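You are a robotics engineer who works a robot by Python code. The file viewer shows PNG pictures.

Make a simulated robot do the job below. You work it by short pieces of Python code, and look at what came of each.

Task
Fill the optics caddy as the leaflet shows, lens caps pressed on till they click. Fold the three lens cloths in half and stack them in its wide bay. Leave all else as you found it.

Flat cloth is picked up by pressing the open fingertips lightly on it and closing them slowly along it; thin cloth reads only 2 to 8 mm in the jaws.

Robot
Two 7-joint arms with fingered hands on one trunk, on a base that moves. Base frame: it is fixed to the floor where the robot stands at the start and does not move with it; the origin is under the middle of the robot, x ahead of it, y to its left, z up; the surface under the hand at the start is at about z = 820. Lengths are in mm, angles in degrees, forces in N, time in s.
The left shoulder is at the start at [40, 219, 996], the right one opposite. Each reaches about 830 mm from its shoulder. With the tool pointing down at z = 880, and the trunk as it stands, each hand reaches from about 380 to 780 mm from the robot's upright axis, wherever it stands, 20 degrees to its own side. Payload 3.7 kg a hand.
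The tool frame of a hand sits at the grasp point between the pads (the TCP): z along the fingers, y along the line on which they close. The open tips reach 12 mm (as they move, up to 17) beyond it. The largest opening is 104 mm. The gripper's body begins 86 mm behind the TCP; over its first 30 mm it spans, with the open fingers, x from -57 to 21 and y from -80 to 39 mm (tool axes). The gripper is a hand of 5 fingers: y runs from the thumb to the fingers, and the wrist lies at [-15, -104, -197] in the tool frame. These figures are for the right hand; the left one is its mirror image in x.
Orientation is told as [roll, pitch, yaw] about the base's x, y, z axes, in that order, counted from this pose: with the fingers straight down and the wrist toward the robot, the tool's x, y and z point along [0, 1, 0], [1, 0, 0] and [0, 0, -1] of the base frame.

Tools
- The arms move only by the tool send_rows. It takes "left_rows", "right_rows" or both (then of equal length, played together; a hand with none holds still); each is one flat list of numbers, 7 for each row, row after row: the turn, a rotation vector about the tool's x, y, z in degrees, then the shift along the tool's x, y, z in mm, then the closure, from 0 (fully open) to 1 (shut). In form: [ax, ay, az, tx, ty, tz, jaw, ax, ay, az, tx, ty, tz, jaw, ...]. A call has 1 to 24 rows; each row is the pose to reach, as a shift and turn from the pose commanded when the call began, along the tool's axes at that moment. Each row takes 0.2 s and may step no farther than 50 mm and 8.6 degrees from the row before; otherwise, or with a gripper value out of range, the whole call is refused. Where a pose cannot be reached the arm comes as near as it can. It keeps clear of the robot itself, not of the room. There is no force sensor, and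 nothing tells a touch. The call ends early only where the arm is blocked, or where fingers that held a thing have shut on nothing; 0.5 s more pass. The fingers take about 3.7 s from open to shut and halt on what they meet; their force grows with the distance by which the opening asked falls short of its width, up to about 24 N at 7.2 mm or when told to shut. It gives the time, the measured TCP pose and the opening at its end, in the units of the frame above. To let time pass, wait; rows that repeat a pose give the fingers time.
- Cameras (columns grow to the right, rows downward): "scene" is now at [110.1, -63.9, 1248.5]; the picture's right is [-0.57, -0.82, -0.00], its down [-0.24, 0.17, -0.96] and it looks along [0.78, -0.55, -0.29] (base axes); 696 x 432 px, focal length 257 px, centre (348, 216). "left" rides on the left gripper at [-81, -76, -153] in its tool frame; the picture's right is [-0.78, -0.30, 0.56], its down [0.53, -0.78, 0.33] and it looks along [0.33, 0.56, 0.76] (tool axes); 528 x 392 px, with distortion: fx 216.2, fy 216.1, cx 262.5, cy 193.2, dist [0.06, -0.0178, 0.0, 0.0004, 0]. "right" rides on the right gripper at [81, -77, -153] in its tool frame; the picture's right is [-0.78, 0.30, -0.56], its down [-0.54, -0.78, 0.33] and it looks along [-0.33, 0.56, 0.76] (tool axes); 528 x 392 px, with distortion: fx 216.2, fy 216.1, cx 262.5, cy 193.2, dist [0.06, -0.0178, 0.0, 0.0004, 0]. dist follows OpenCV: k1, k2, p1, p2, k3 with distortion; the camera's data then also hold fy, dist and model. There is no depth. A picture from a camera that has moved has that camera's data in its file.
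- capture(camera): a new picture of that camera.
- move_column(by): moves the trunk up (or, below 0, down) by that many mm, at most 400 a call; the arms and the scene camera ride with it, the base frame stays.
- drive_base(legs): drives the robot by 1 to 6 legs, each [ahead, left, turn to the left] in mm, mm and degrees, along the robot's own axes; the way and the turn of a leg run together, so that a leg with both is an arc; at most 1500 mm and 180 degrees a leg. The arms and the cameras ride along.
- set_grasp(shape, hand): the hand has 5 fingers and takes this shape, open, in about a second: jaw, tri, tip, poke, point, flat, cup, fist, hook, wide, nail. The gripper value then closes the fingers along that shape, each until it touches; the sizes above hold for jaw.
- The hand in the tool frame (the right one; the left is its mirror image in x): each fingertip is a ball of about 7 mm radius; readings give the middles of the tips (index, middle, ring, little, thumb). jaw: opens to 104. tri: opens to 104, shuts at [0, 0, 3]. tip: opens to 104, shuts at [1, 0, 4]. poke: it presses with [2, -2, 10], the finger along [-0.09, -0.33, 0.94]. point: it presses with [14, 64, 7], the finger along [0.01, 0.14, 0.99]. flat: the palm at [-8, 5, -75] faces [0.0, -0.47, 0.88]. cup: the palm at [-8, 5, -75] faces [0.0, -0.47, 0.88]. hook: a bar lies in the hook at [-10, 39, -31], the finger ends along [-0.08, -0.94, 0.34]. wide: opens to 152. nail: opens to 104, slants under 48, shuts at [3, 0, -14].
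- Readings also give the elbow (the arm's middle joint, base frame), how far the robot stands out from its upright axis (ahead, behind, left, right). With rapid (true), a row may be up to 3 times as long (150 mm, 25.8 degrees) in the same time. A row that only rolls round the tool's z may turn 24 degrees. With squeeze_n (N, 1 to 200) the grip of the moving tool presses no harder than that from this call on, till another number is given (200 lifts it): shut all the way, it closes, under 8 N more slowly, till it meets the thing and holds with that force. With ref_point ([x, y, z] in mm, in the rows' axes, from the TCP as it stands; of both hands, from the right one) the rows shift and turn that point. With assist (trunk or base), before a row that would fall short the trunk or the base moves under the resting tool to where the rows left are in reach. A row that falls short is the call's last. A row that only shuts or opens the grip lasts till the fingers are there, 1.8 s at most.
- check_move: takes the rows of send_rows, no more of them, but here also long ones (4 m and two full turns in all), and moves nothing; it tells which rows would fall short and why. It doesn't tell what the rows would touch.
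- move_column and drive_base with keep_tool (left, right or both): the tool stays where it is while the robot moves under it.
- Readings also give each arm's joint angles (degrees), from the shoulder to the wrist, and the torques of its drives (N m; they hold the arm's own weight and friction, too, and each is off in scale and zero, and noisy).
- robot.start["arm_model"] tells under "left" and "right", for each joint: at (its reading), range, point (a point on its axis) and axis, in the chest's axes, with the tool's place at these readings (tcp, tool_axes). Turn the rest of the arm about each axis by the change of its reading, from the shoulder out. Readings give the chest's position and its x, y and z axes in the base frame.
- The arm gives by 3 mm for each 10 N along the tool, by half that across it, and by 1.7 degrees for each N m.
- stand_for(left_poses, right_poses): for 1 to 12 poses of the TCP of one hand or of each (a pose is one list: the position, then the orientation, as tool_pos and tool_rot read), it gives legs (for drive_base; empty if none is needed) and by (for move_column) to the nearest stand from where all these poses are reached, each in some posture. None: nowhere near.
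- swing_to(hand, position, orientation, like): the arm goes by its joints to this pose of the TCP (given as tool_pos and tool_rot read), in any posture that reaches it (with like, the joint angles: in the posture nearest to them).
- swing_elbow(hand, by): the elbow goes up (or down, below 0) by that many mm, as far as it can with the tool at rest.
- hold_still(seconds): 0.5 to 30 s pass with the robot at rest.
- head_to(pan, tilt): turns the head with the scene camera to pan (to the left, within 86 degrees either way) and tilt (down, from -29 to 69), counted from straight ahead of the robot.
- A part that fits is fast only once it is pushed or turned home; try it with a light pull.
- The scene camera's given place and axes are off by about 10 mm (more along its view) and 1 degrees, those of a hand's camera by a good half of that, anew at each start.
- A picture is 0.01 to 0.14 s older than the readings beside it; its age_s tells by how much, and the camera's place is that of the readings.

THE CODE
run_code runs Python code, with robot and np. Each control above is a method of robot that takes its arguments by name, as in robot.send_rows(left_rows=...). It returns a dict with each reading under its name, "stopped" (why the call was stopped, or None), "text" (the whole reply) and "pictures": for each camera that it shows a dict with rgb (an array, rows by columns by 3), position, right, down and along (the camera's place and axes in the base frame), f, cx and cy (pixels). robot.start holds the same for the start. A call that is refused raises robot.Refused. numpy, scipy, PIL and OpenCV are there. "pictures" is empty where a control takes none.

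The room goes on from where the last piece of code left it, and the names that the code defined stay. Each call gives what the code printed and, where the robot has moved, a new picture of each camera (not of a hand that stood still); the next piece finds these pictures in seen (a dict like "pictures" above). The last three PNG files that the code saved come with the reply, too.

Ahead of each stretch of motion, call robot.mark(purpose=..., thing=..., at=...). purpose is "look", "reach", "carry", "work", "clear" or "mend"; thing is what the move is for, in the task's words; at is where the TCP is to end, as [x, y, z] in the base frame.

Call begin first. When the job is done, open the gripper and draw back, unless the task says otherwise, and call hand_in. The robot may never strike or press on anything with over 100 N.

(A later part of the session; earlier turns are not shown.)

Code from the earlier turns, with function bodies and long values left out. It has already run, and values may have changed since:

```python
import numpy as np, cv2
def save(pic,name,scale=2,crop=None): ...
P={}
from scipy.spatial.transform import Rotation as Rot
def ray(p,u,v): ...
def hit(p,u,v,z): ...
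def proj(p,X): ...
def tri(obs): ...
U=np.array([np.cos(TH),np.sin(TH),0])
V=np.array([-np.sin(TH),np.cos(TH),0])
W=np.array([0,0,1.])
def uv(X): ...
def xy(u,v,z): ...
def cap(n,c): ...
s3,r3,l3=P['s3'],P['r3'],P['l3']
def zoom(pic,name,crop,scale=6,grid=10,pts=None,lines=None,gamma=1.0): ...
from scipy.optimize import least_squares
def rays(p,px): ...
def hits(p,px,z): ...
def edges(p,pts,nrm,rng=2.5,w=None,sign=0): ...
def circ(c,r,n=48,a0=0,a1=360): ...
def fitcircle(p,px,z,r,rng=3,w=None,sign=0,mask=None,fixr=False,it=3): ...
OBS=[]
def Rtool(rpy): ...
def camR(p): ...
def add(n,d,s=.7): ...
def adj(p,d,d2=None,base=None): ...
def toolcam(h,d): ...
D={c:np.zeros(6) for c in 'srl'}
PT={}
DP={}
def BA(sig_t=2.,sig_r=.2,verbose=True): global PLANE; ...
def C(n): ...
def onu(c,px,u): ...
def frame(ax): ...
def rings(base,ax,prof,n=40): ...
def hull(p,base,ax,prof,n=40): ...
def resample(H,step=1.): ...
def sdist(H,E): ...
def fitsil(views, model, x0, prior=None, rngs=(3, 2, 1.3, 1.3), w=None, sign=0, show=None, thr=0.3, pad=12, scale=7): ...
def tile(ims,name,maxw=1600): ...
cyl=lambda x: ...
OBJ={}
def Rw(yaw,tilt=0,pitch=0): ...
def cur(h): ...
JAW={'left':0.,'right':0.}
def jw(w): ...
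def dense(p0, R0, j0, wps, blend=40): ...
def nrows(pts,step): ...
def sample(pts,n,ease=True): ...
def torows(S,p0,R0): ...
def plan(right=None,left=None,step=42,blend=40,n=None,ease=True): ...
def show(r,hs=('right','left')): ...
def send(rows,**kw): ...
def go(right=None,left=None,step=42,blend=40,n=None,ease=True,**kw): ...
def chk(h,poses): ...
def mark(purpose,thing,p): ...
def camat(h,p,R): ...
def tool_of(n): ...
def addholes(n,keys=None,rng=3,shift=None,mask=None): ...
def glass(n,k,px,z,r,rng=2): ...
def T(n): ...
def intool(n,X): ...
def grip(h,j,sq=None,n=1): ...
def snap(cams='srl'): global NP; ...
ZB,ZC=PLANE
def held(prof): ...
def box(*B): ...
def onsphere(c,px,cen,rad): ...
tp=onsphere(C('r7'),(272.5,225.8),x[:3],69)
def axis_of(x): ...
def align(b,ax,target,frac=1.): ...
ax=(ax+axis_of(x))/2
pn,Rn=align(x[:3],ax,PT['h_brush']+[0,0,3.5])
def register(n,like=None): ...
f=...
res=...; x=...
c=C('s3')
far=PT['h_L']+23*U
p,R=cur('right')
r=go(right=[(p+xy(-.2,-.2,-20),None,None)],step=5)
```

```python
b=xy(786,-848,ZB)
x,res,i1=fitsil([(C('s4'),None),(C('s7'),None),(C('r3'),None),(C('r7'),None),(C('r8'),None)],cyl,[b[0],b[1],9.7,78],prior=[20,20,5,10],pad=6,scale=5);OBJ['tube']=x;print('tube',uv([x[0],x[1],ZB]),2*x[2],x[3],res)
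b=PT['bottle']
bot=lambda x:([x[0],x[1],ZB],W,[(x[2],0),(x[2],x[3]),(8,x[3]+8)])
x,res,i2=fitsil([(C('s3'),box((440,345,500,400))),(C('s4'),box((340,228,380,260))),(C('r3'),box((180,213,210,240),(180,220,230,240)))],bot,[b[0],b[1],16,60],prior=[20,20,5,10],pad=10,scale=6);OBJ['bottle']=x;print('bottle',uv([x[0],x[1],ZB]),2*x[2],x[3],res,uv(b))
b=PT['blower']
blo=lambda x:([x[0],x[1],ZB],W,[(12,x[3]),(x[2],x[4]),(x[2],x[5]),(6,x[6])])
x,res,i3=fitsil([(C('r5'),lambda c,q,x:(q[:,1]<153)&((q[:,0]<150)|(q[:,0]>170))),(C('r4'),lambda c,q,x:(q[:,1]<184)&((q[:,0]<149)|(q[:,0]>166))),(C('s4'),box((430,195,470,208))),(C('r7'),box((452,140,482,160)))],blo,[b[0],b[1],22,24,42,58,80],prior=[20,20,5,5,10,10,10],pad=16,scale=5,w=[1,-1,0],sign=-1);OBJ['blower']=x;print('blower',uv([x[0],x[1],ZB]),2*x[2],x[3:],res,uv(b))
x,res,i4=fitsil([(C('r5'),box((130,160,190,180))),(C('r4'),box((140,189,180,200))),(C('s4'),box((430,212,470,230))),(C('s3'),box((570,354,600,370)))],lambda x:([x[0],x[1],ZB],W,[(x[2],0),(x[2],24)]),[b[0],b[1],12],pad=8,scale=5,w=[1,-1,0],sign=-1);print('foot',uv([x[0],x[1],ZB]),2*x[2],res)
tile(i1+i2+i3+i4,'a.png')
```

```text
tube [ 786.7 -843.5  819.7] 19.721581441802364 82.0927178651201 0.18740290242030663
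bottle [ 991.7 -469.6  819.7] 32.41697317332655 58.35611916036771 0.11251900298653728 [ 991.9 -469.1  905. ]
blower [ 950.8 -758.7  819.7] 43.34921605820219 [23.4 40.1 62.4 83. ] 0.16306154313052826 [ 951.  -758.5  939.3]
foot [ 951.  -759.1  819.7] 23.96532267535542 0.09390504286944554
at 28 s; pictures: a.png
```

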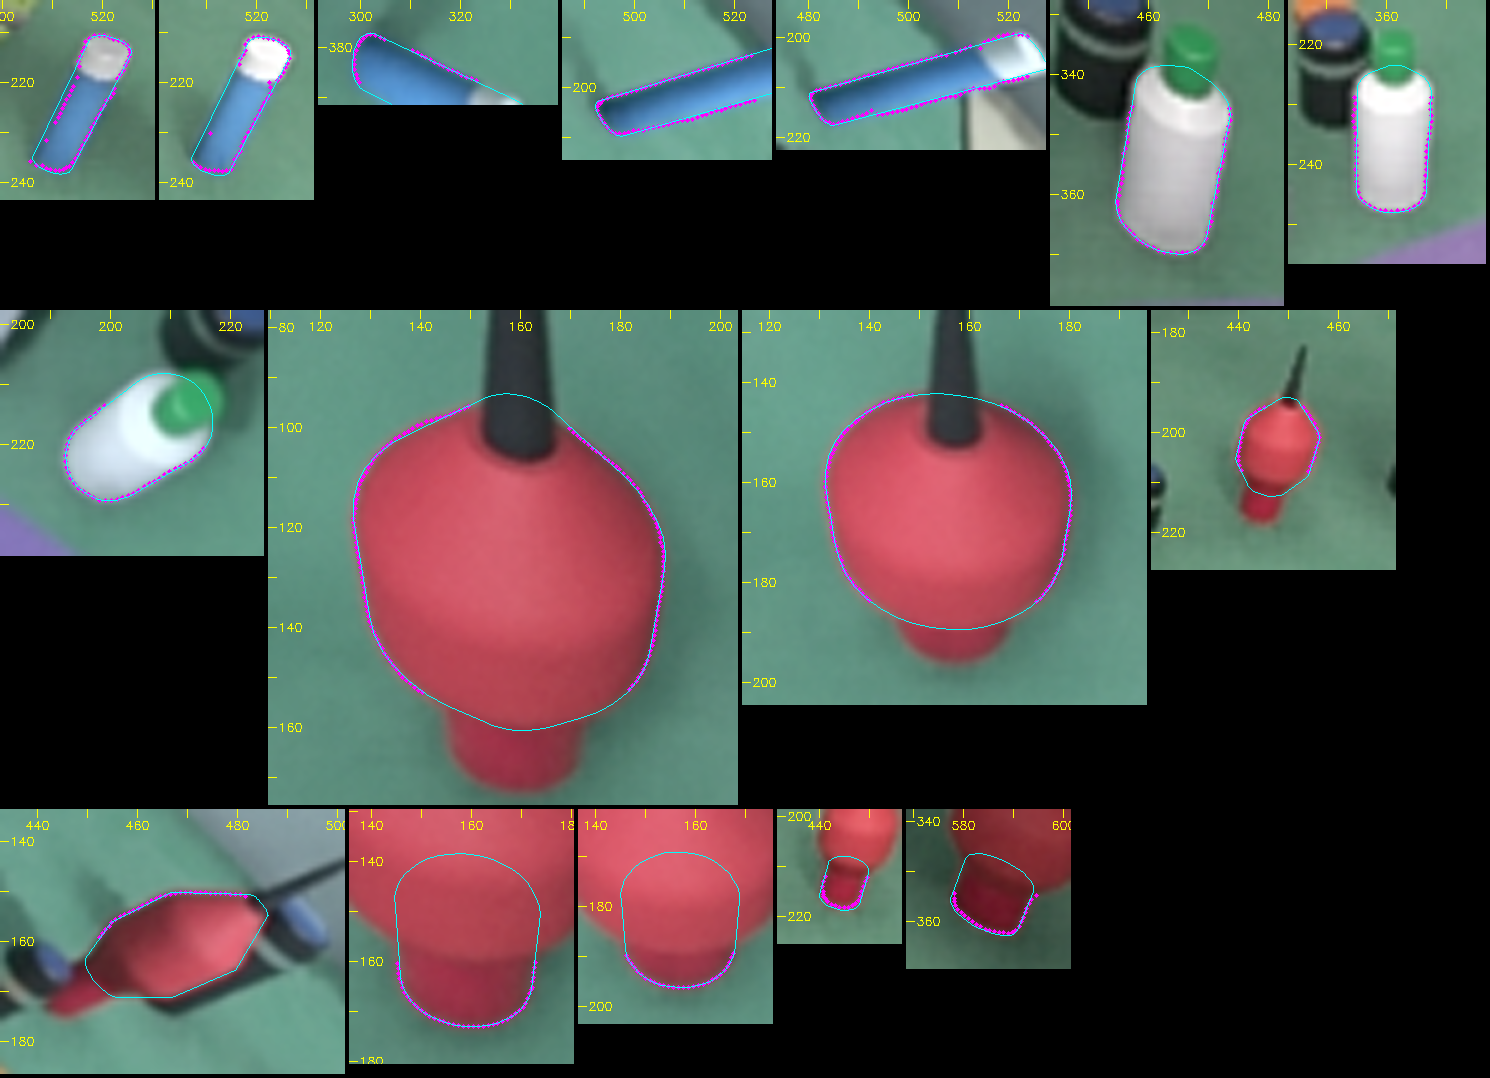

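```python
def release(dz,w,n=1,d=(0,0)):
    p,R=cur('right');s=R.T@xy(d[0],d[1],-dz)
    rows=[np.r_[0,0,0,s,JAW['right']]] if dz else []
    rows+=[np.r_[0,0,0,s,jw(w)]]*n
    return send({'right':np.array(rows)})
r=release(3,28)
p,R=cur('right');t=OBJ['tube'];Rg=Rw(-60,10)
pre=np.array([t[0],t[1],925]);mark('reach','blue tube',np.array([t[0],t[1],ZB+63]))
wps=[(p+[0,0,50],None,None),(xy(1020,-280,935),Rg,jw(40)),(xy(890,-480,945),None,jw(46)),(xy(800,-790,950),None,None),(pre,None,None)]
chk('right',[(w[0],Rg) for w in wps[1:]]+[(pre-[0,0,45],Rg)])
print(r['right_fingertips'])
snap('rl');tile([zoom(P['r10'],None,(210,200,300,280),8),zoom(P['l10'],None,(260,80,340,150),9)],'a.png')
```

```text
t 29.6 stopped None
 right uv [1145.1 -184.5  876. ] rot [8.1, -1.8, -53.4] w 27.1 elbow [ 830.2 -298.1 1092.1] q [89.7, -1.1, -97.1, 43.7, 55.6, -89.8, 110.8] chestz 1095
["right joints allow a turn about the tool's z of: [10.0, -140.0]"]
every row is in reach
right fingertips at the last pose, as now bent (base frame): [[925.0, -729.0, 879.0], [911.0, -741.0, 875.0], [873.0, -735.0, 933.0], [863.0, -742.0, 937.0], [891.0, -700.0, 878.0]]
[[8.6, 21.1, 3.9], [-9.1, 22.1, 4.4], [-25.0, -6.3, -57.1], [-36.8, -7.3, -62.9], [1.3, -22.4, 2.9]]
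pictures 10
at 30 s; pictures: scene, right, a.png
```

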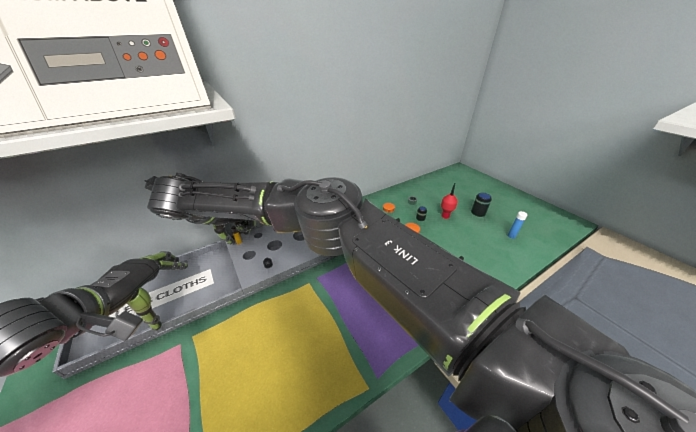

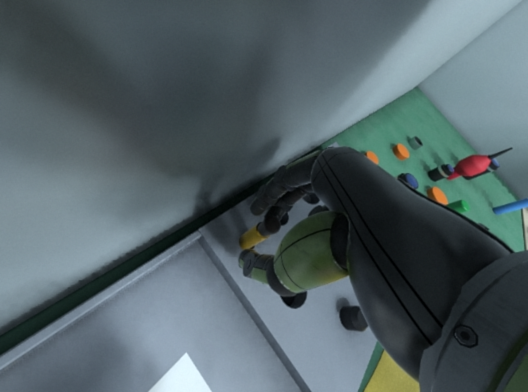

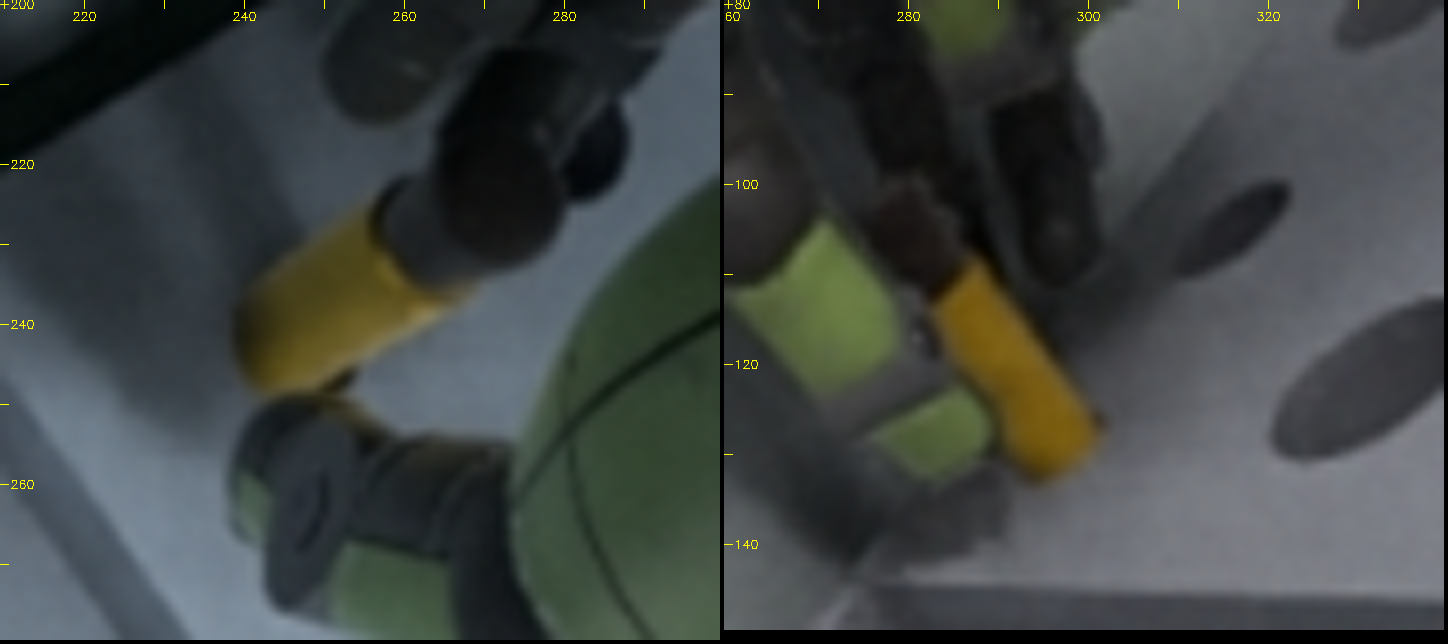

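```python
r=go(right=wps,blend=40,step=44)
snap();zoom(P['r11'],'a.png',(190,170,330,300),7);zoom(P['l11'],'b.png',(260,80,340,150),10)
```

```text
t 35.0 stopped None
 right uv [ 787.8 -843.5  926.3] rot [9.9, -0.1, -51.4] w 43.6 elbow [ 439.4 -631.  1081.1] q [101.5, 106.9, -92.4, 81.8, 70.6, -62.5, 40.2] chestz 1095
["right joints allow a turn about the tool's z of: [100.0, -80.0]"]
pictures 11
at 35 s; pictures: scene, right, a.png, b.png
```

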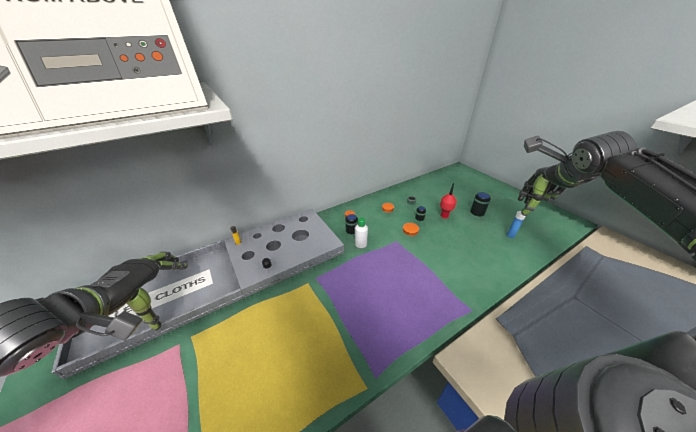

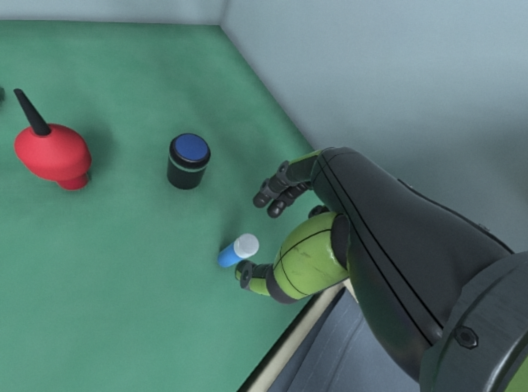

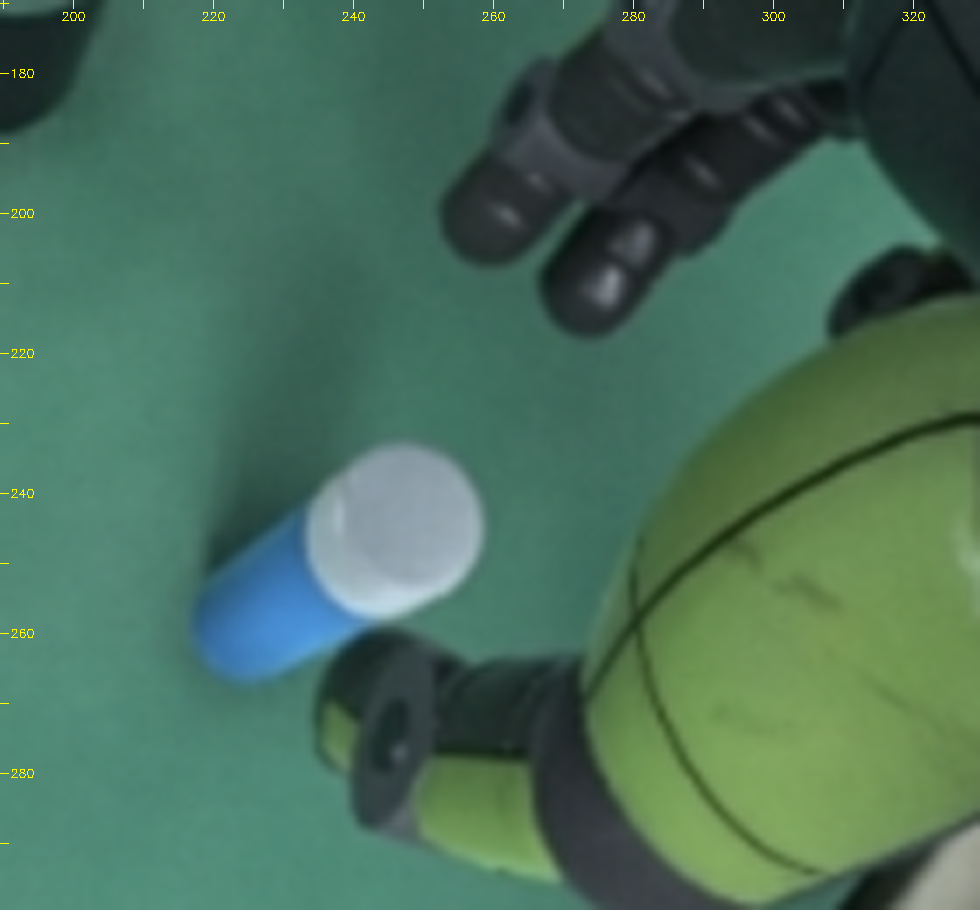

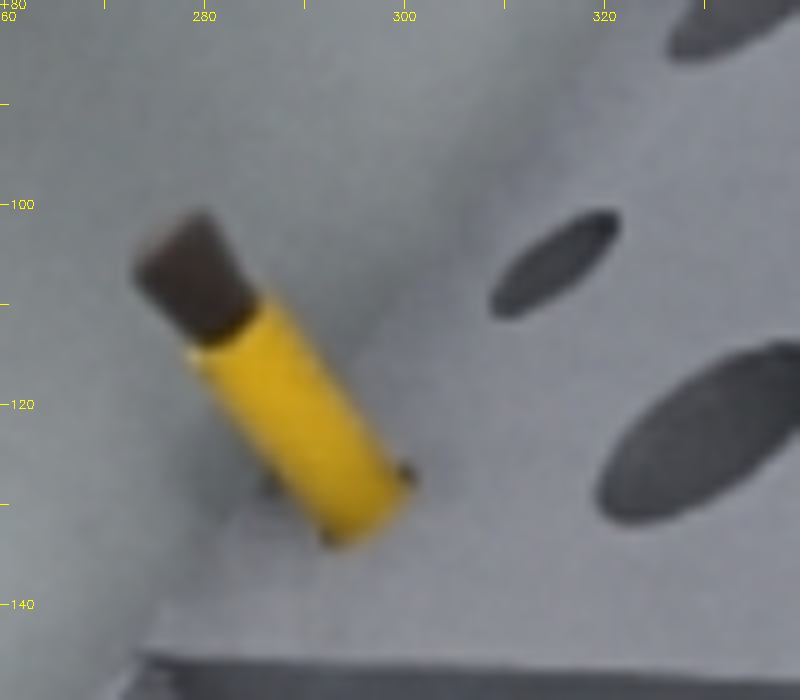

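```python
DP['l11']=DP['l4'];addholes('l11',['h_tube','h_bottle','h_S','h_M','h_L']);register('l11','l4')
def height_on(c,px,X):
    o,d=ray(c,*px);t=((X[:2]-o[:2])@d[:2])/(d[:2]@d[:2]);q=o+t*d;return q[2],np.linalg.norm(q[:2]-X[:2])
print('brush top',height_on(C('l11'),(276.5,103.5),PT['h_brush']),'standing on the bench',PT['brush'][2]-ZB)
t=OBJ['tube']
x,res,_=fitsil([(T('r11'),lambda c,q,x:~((q[:,0]>233)&(q[:,1]>257)))],lambda x:([x[0],x[1],ZB+1],W,[(x[2],0),(x[2]+.3,x[3])]),t,prior=[20,20,1,3],show='a.png');print(uv([x[0],x[1],0]),x[2:],res);tb=x
```

```text
l11 h_tube [-0.   0.1] d 21.7 res 0.23 n 48 
l11 h_bottle [-0.   0.2] d 33.9 res 0.16 n 48 
l11 h_S [-0.   0.1] d 30.8 res 0.13 n 48 
l11 h_M [-0.   0.1] d 37.6 res 0.20 n 48 
l11 h_L [-0.1  0.2] d 45.5 res 0.19 n 48 
reg l11 [0.1, 0.07, 0.07, -0.56, 0.63, 0.01] rms 0.02
brush top (np.float64(901.2413746606745), np.float64(0.07089670947019905)) standing on the bench 69.3926161170458
[ 786.5 -843.3    0. ] [10.3 76.6] 0.11450671712775645
at 35 s; pictures: a.png
```

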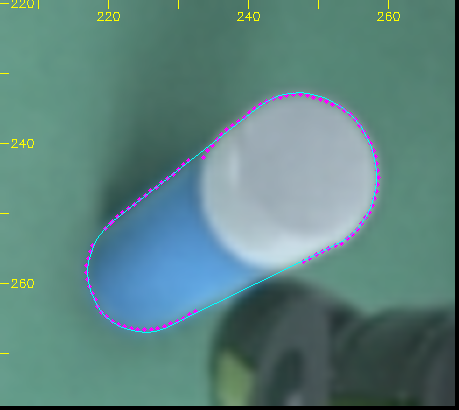

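```python
def take(cen,Rg,w,G=(0,.5,3.5),sq=7,step=16,via=None):
    p,R=cur('right');tg=np.array(cen)-Rg@np.array(G)
    v=via if via is not None else (p[2]-tg[2])*.55
    rows=plan(right=[(tg+[0,0,v],Rg,None),(tg,Rg,jw(w))],step=step,blend=8)['right']
    last=rows[-1].copy();last[6]=1
    r=send({'right':np.vstack([rows,rows[-1:],last])},squeeze_n=sq);print('aim',uv(tg),r['right_fingertips']);return r
r=take([tb[0],tb[1],ZB+1+58],Rg,34)
snap('rs');tile([zoom(P['r12'],None,(200,190,310,290),7),zoom(P['s12'],None,(480,170,570,260),8)],'a.png')
```

```text
t 37.9 stopped None
 right uv [ 785.8 -843.1  881.7] rot [9.9, -0.1, -51.5] w 11.2 elbow [ 435.6 -630.3 1076. ] q [102.2, 107.9, -100.9, 82.1, 70.1, -55.0, 42.7] chestz 1095
["right joints allow a turn about the tool's z of: [110.0, -70.0]"]
aim [ 785.7 -843.2  882.2] [[10.5, 9.7, 4.1], [-8.5, 10.8, 4.1], [-24.7, -7.0, -60.8], [-35.4, -8.4, -65.8], [0.5, -17.1, 2.2]]
pictures 12
at 38 s; pictures: scene, right, a.png
```

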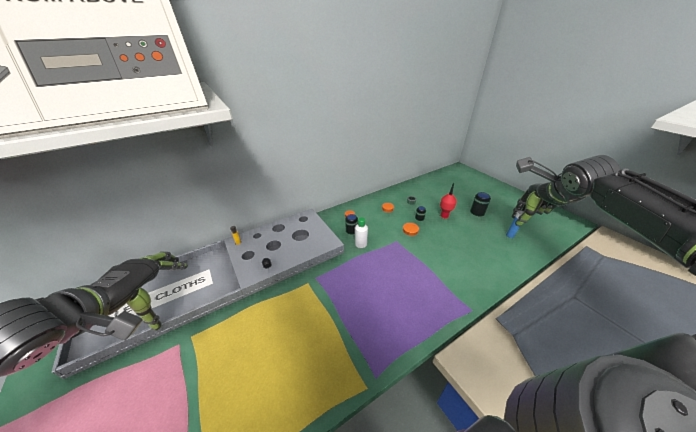

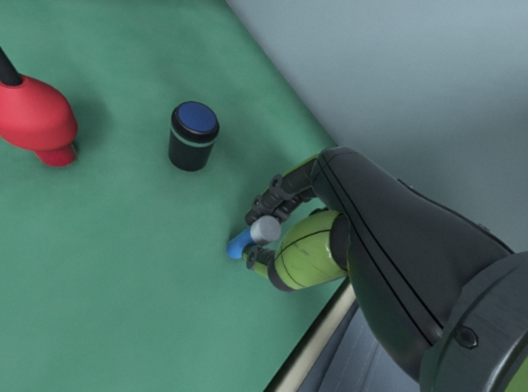

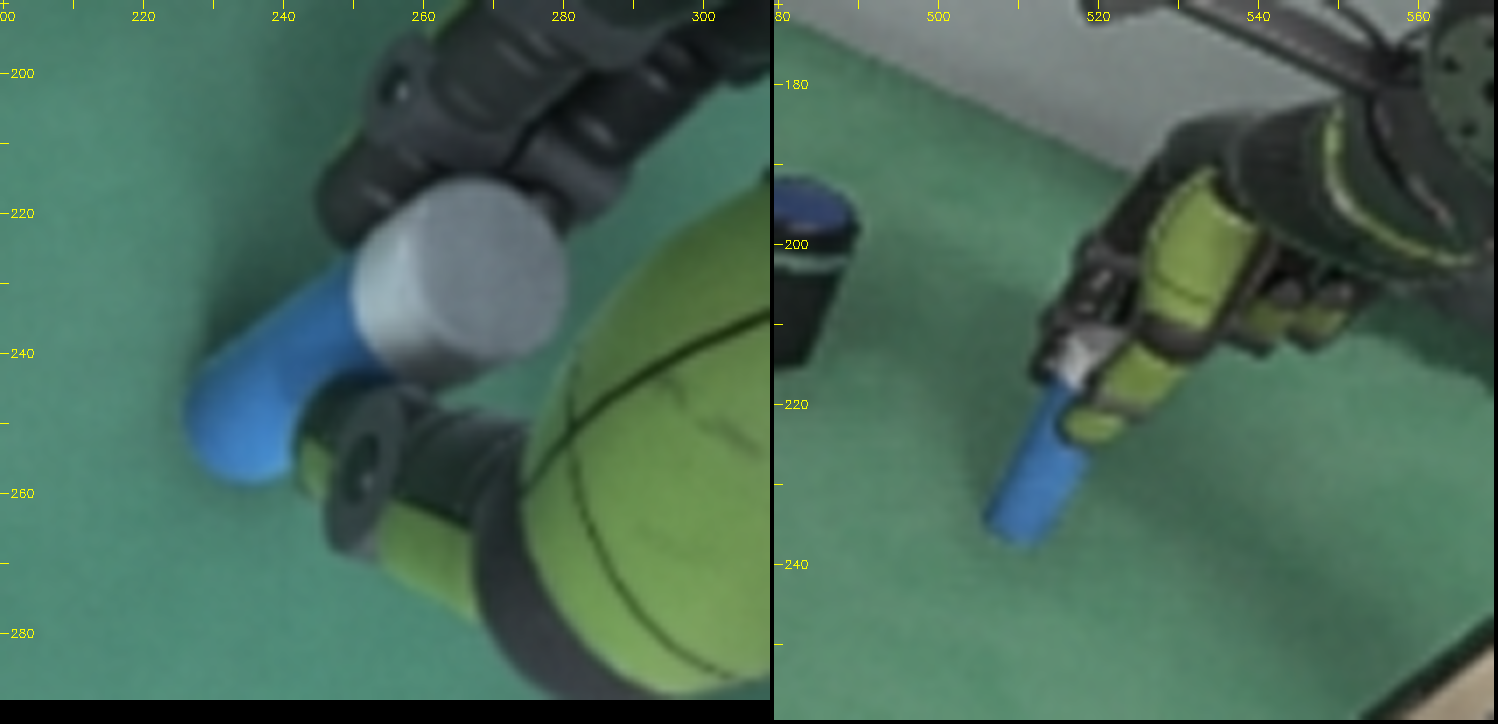

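```python
x,res,_=fitsil([(T('r12'),box((220,228,243,262),(260,210,285,243)))],held(lambda x:[(10,0),(10.4,x[5])]),[tb[0],tb[1],ZB+1,0,0,79],prior=[20,20,.1,20,20,1],show='a.png');print(uv(x[:3]),x[3:],res)
def inhand(n,x):
    p,R=tool_of(n);return (x[:3]-p)@R,axis_of(x)@R
bt,at_=inhand('r12',x);print(bt,at_*57.3)
def pose_for(bt,at_,target,Rnom):
    a=Rnom@at_;R=Rot.from_rotvec(np.cross(a,W)).as_matrix()@Rnom;return np.array(target)-R@bt,R
FK=-DP['r8'][3:]*0+np.array([.5,-.7,0])
pn,Rn=pose_for(bt,at_,PT['h_tube']+FK+[0,0,6],Rw(-62,10));print(uv(pn),uv(pn+Rn@[86,-85,-164]),uv(pn+Rn@[9,36,-35]))
p,R=cur('right')
wps=[(p+[0,0,55],None,None),(xy(820,-720,955),None,None),(xy(900,-480,950),None,None),(xy(1060,-300,937),Rn,None),(pn+xy(-12,-8,10),Rn,None),(pn,Rn,None)]
print(len(plan(right=wps,step=44)['right']))
```

```text
[ 787.9 -842.1  820.7] [-1.  -0.8 79. ] 0.0968056516621556
[-8.7 -0.7 60.6] [  8.6   0.2 -56.7]
[1145.6 -234.8  917.5] [1158.7 -130.8 1092.2] [1165.6 -264.8  953.6]
20
at 38 s; pictures: a.png
```

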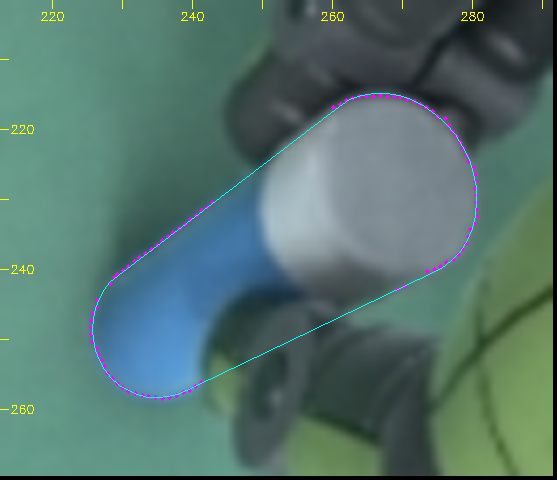

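```python
def onv(c,px,v):
    o,d=ray(c,*px);return uv(o+d*(v-o@V)/(d@V))
cl0=adj(P['l0'],D['l'],DP['l0'],[-2,-.8,.1]);cs0=adj(P['s0'],D['s'],DP['s0'],[-2,-.8,.1]);cs1=adj(P['s1'],D['s'],DP['s1'],[-2,-.8,.1])
print([onv(cl0,p,217) for p in ((52,76),(0,44),(0,73))])
tile([zoom(P['s11'],None,(170,90,250,160),8,gamma=.7),zoom(P['s0'],None,(130,145,180,200),10,gamma=.7),zoom(P['s1'],None,(360,205,400,245),12,gamma=.7),zoom(P['l0'],None,(0,20,70,90),8,gamma=.7),zoom(P['s3'],None,(90,215,170,260),8,gamma=.7)],'a.png')
```

```text
[array([1200.5,  217. , 1095.1]), array([1210.4,  217. , 1192.1]), array([1079.1,  217. , 1165. ])]
at 38 s; pictures: a.png
```

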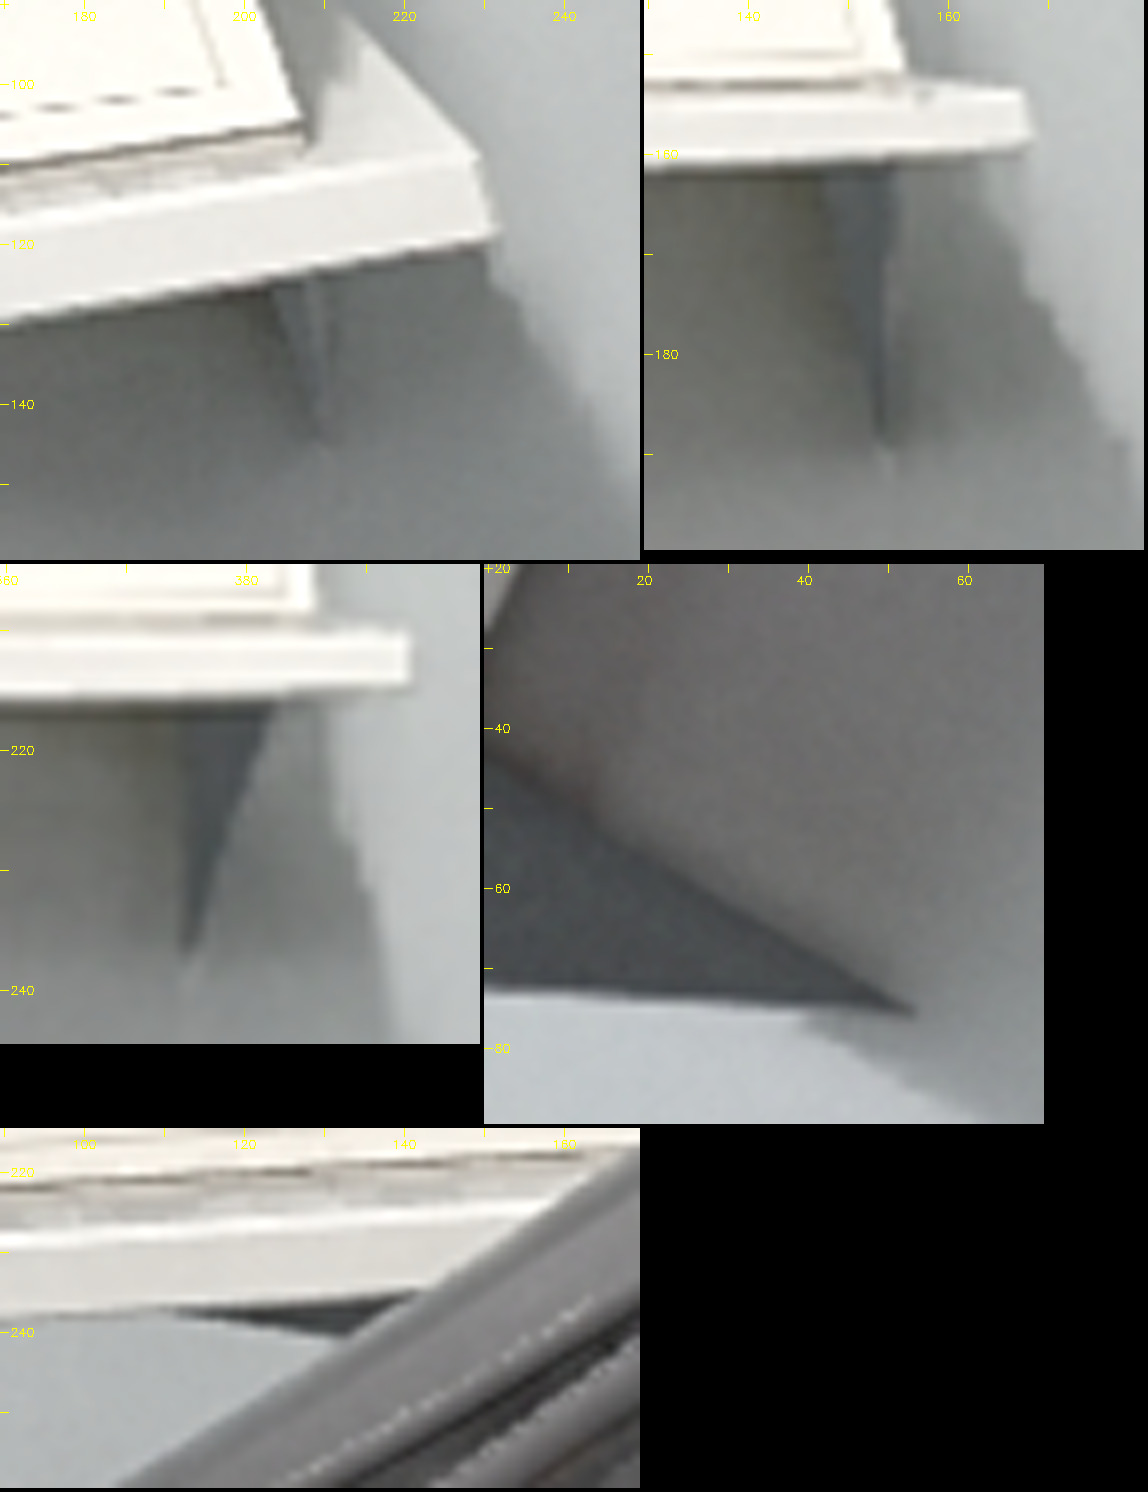

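```python
wps=[(p+[0,0,55],None,None),(xy(820,-720,955),None,None),(xy(900,-480,950),None,None),(xy(1050,-305,935),Rn,None),(pn+xy(-14,-10,6),Rn,None),(pn,Rn,None)]
mark('carry','blue tube',pn-[0,0,24])
r=go(right=wps,blend=50,step=44);print(r['right_fingertips'])
snap();tile([zoom(P['r13'],None,(200,190,340,320),6),zoom(P['l13'],None,(260,50,350,140),8),zoom(P['s13'],None,(220,200,300,270),8)],'a.png')
```

```text
t 43.0 stopped None
 right uv [1146.1 -235.2  920.1] rot [8.9, 0.0, -53.5] w 11.2 elbow [ 828.  -352.3 1116.2] q [94.5, 8.8, -94.8, 52.9, 58.1, -91.9, 108.3] chestz 1092
["right joints allow a turn about the tool's z of: [20.0, -140.0]"]
[[8.3, 10.8, 4.2], [-8.5, 10.8, 4.1], [-24.3, -5.4, -64.6], [-37.1, -6.2, -71.1], [0.3, -15.2, 2.6]]
pictures 13
at 43 s; pictures: scene, right, a.png
```

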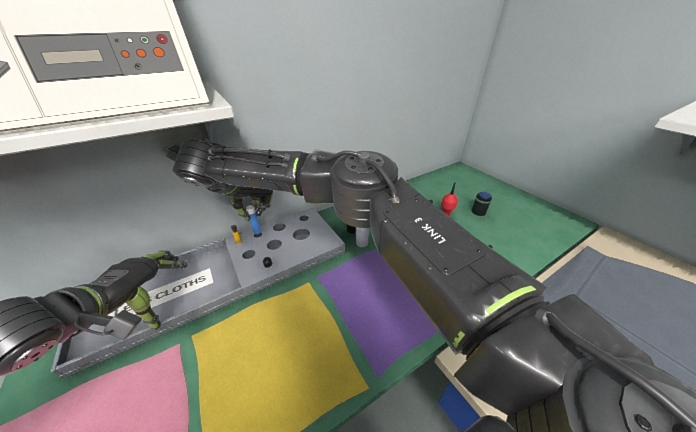

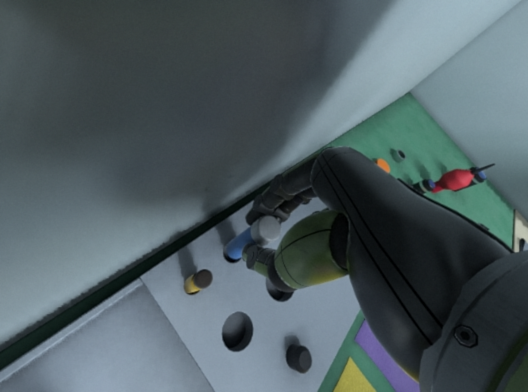

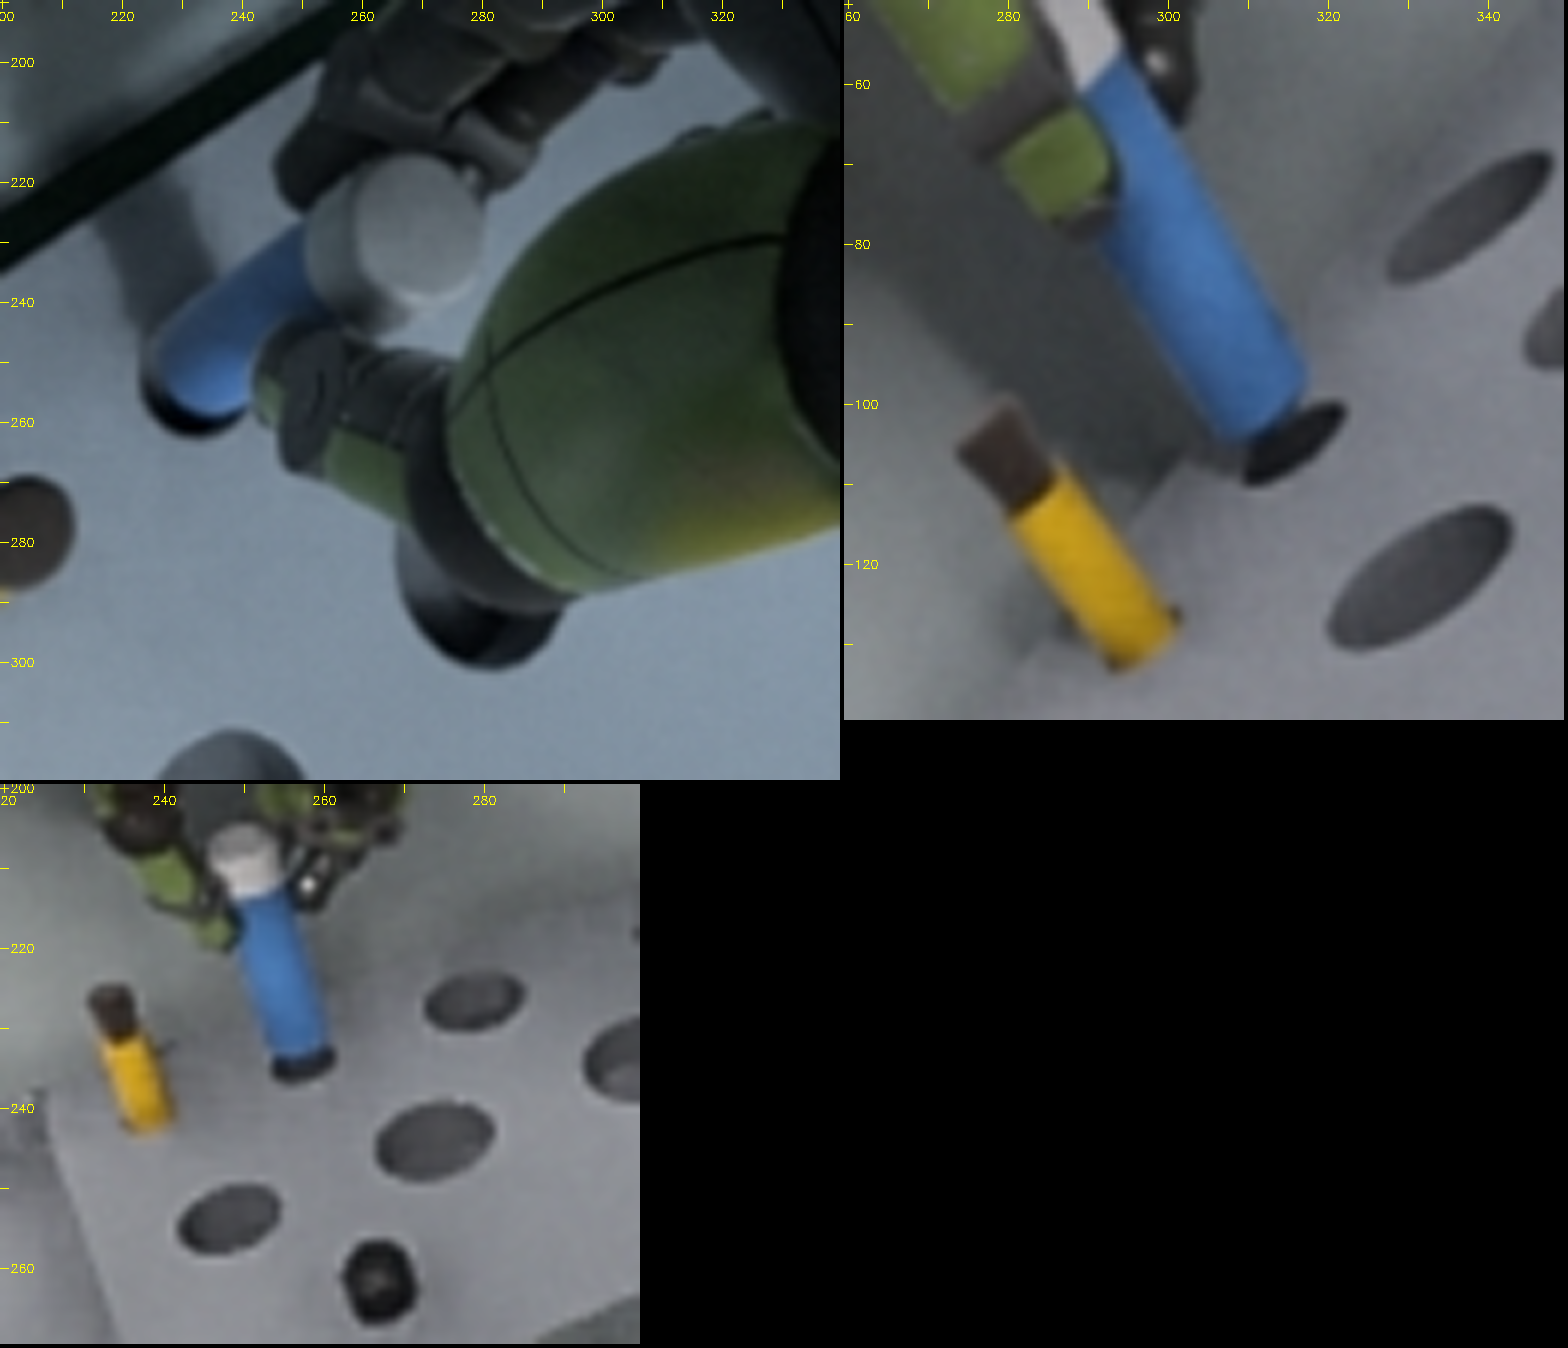

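```python
def reg(n,keys,like,masks={},fixr=()):
    DP[n]=DP[like].copy()
    for it in range(2):
        c=C(n);OBS[:]=[o for o in OBS if not(o[0]==n and o[1] in keys)];out=[]
        for k in keys:
            f=fitcircle(c,proj(c,PT[k]),ZC,HRT[k],rng=2.5 if it==0 else 1.3,w=[1,1,1],sign=1,mask=masks.get(k),fixr=k in masks)
            good=f['res']<.45 and abs(f['r']-HRT[k])<.7 and f['n']>8
            out.append('%s d%.1f res%.2f n%d%s'%(k,2*f['r'],f['res'],f['n'],'' if good else ' SKIP'))
            if good: OBS.append((n,k,f['px'],.25))
        if it==1: print(out)
        register(n,like)
HRT={'h_brush':7.85,'h_tube':10.85,'h_bottle':17.1,'h_blower':13.3,'h_S':15.45,'h_M':18.85,'h_L':22.9}
reg('l13',['h_bottle','h_blower','h_S','h_M','h_L'],'l8');reg('s13',['h_bottle','h_S','h_M','h_L'],'s8')
reg('r13',['h_S','h_M','h_tube'],'r8',{'h_M':lambda q:(q[:,1]>293)|((q[:,0]<268)&(q[:,1]>283)),'h_tube':lambda q:(q[:,1]>251)&(q[:,0]<239)})
x,res,_=fitsil([(C('r13'),box((220,228,240,262),(238,228,248,236))),(C('l13'),box((294,82,325,110),(303,68,325,90))),(C('s13'),box((245,221,270,240)))],held(lambda x:[(x[5],0),(x[5],66)]),[*(PT['h_tube']+[0,0,8]),0,0,9.7],prior=[20,20,20,20,20,2],w=[-1,0,1],sign=-1,show='a.png',scale=8)
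print('off',uv(x[:3]-PT['h_tube']),x[3:],res)
```

```text
reg l13 [0.08, 0.02, 0.03, -0.26, 0.97, -0.43] rms 0.07
['h_bottle d33.8 res0.20 n48', 'h_blower d26.3 res0.19 n48', 'h_S d30.8 res0.14 n48', 'h_M d37.7 res0.18 n48', 'h_L d45.4 res0.24 n48']
reg l13 [0.08, 0.02, 0.03, -0.26, 0.97, -0.43] rms 0.07
reg s13 [-0.0, -0.0, -0.02, 0.23, -0.21, -0.01] rms 0.03
['h_bottle d33.9 res0.15 n48', 'h_S d30.5 res0.18 n48', 'h_M d37.4 res0.23 n48', 'h_L d45.5 res0.22 n48']
reg s13 [-0.0, -0.0, -0.02, 0.23, -0.21, -0.01] rms 0.03
reg r13 [-0.15, -0.06, 0.01, -0.17, 0.8, 0.26] rms 0.04
['h_S d31.1 res0.06 n48', 'h_M d37.7 res0.08 n17', 'h_tube d21.7 res0.08 n18']
reg r13 [-0.15, -0.06, 0.01, -0.17, 0.81, 0.28] rms 0.04
off [ 1.2 -0.2  9.7] [ 0.8 -1.5  9.6] 0.10847255285456449
at 43 s; pictures: a.png
```

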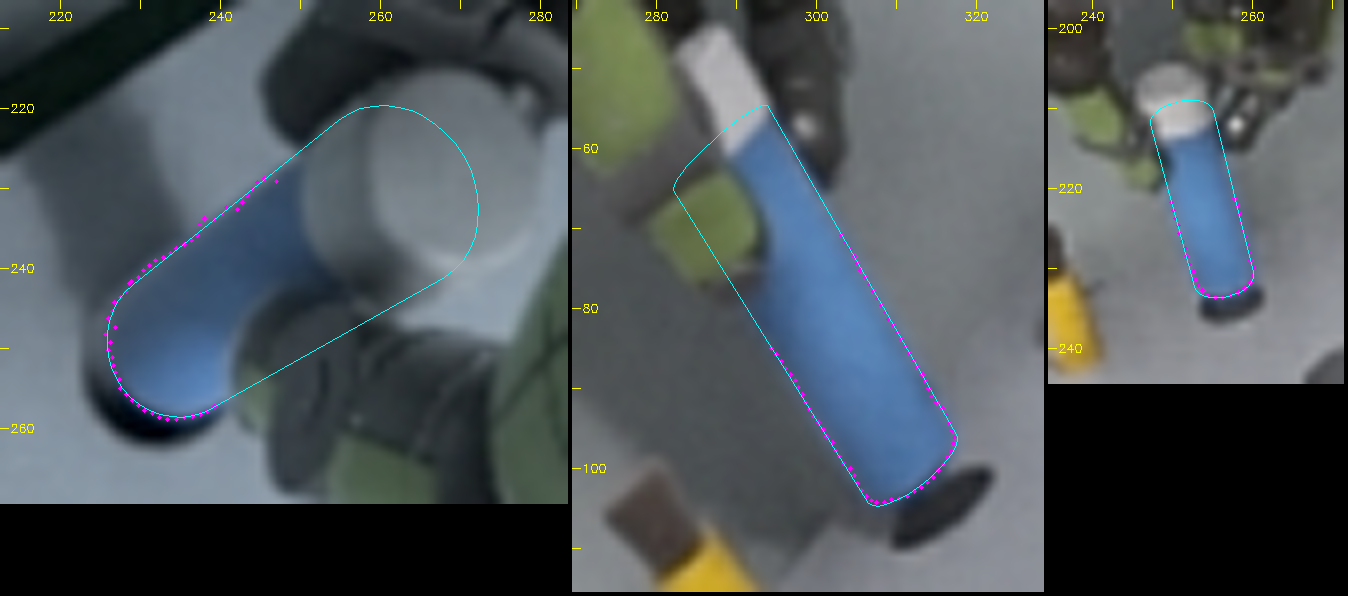

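```python
def insert(x,hole,depth,over=3.,frac=.7,step=5):
    pn,Rn=align(x[:3],axis_of(x),hole+[0,0,over],frac)
    p0,R0=cur('right');j=JAW['right']
    def row(p,R): return np.r_[np.degrees(Rot.from_matrix(R0.T@R).as_rotvec()),R0.T@(p-p0),j]
    rows=[row(pn+(p0-pn)*[0,0,.4],Rn),row(pn,Rn)];tot=over+depth
    zs=[2.5]+list(np.linspace(2.5,tot,int(np.ceil((tot-2.5)/step))+1)[1:])
    rows+=[row(pn-[0,0,z],Rn) for z in zs]
    print('aim',uv(pn-[0,0,tot]));return send({'right':np.array(rows)})
r=insert(x,PT['h_tube'],18);print(r['right_fingertips'])
snap('rl');tile([zoom(P['r14'],None,(200,190,340,320),6),zoom(P['l14'],None,(260,50,350,140),8)],'a.png')
```

```text
aim [1144.3 -233.9  892.4]
t 44.8 stopped None
 right uv [1144.2 -234.2  892.3] rot [8.8, -1.2, -53.5] w 11.2 elbow [ 828.8 -353.4 1101. ] q [91.8, 8.8, -95.8, 54.3, 55.8, -90.8, 110.8] chestz 1092
["right joints allow a turn about the tool's z of: [20.0, -140.0]"]
[[8.3, 10.8, 4.2], [-8.5, 10.8, 4.1], [-24.3, -5.4, -64.6], [-37.1, -6.2, -71.1], [0.3, -15.2, 2.6]]
pictures 14
at 45 s; pictures: scene, right, a.png
```

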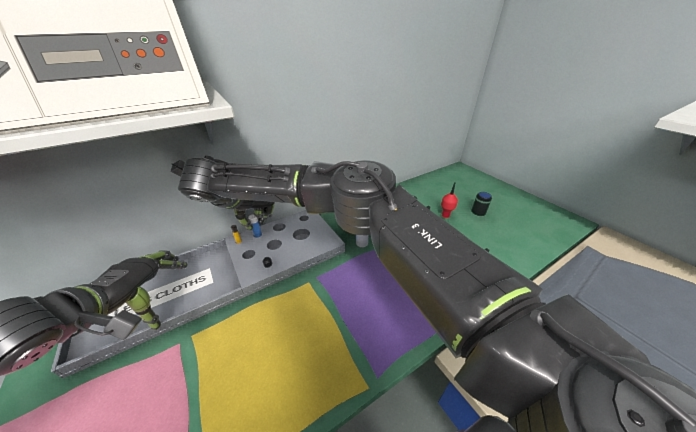

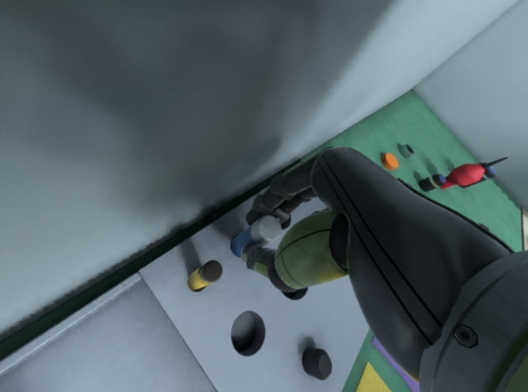

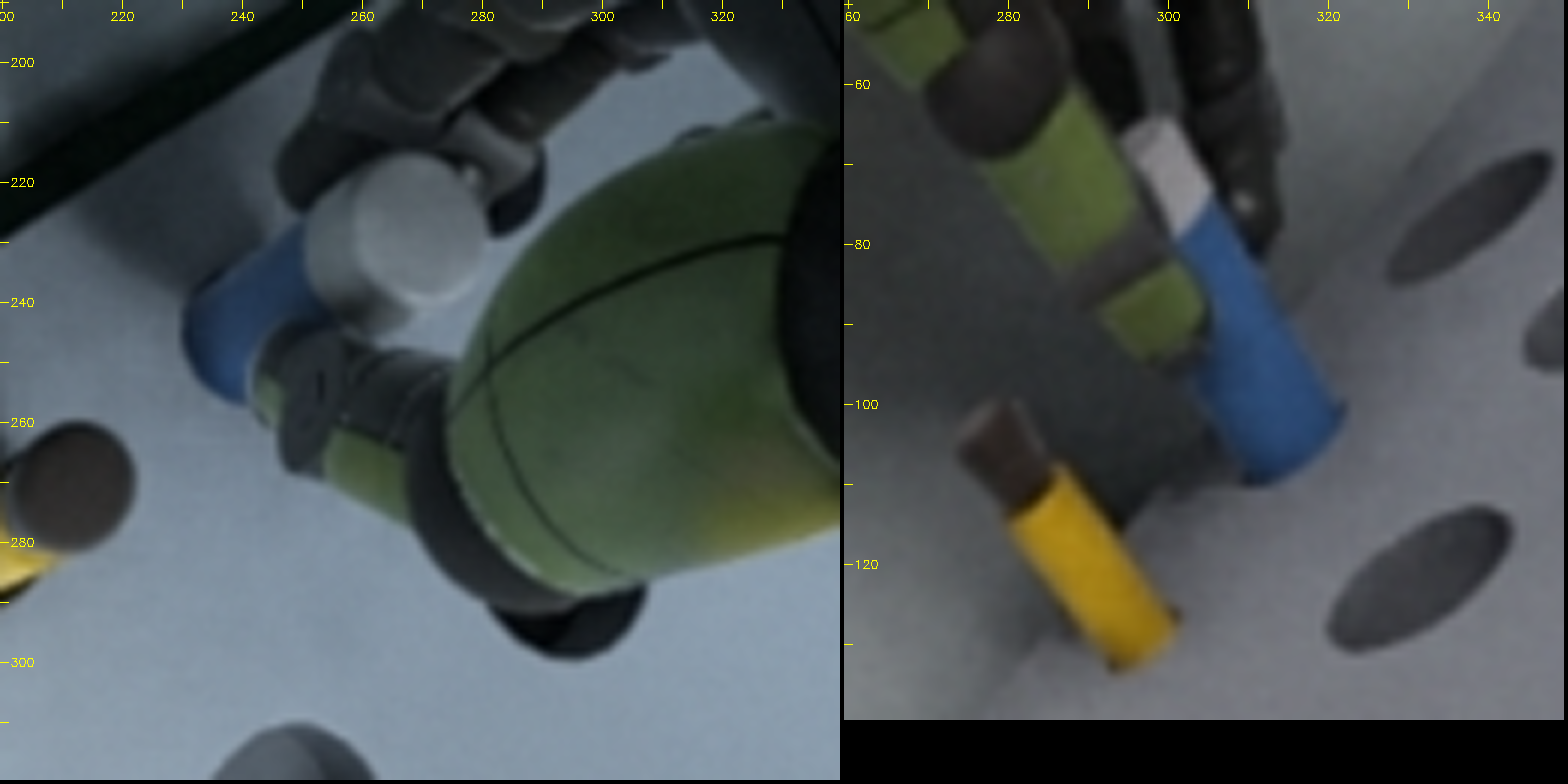

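```python
r=release(.7,36)
p,R=cur('right');t=OBJ['bottle'];Rg=Rw(-56,15);xh=R[:,0]*[1,1,0]
pre=np.array([t[0],t[1],928]);mark('reach','white bottle',np.array([t[0],t[1],ZB+50]))
wps=[(p+[0,0,14]-6*xh,None,None),(p+[0,0,34]-45*xh,None,None),(xy(1020,-390,940),Rg,jw(56)),(pre,None,None)]
r=go(right=wps,blend=16,step=36)
snap();zoom(P['r15'],'a.png',(150,150,330,310),6);zoom(P['l15'],'b.png',(260,50,350,140),8)
```

```text
t 46.5 stopped None
 right uv [1144.6 -234.1  891.3] rot [8.8, -1.1, -53.5] w 37.6 elbow [ 828.9 -352.5 1099.8] q [91.7, 8.7, -95.8, 54.0, 55.8, -90.6, 110.7] chestz 1092
["right joints allow a turn about the tool's z of: [20.0, -140.0]"]
t 49.7 stopped None
 right uv [ 990.8 -469.3  929.4] rot [15.0, -0.2, -47.4] w 54.1 elbow [ 652.4 -608.1 1107.8] q [94.7, 67.3, -91.9, 111.8, 53.2, -85.6, 106.1] chestz 1096
["right joints allow a turn about the tool's z of: [90.0, -240.0]"]
pictures 15
at 50 s; pictures: scene, right, a.png, b.png
```

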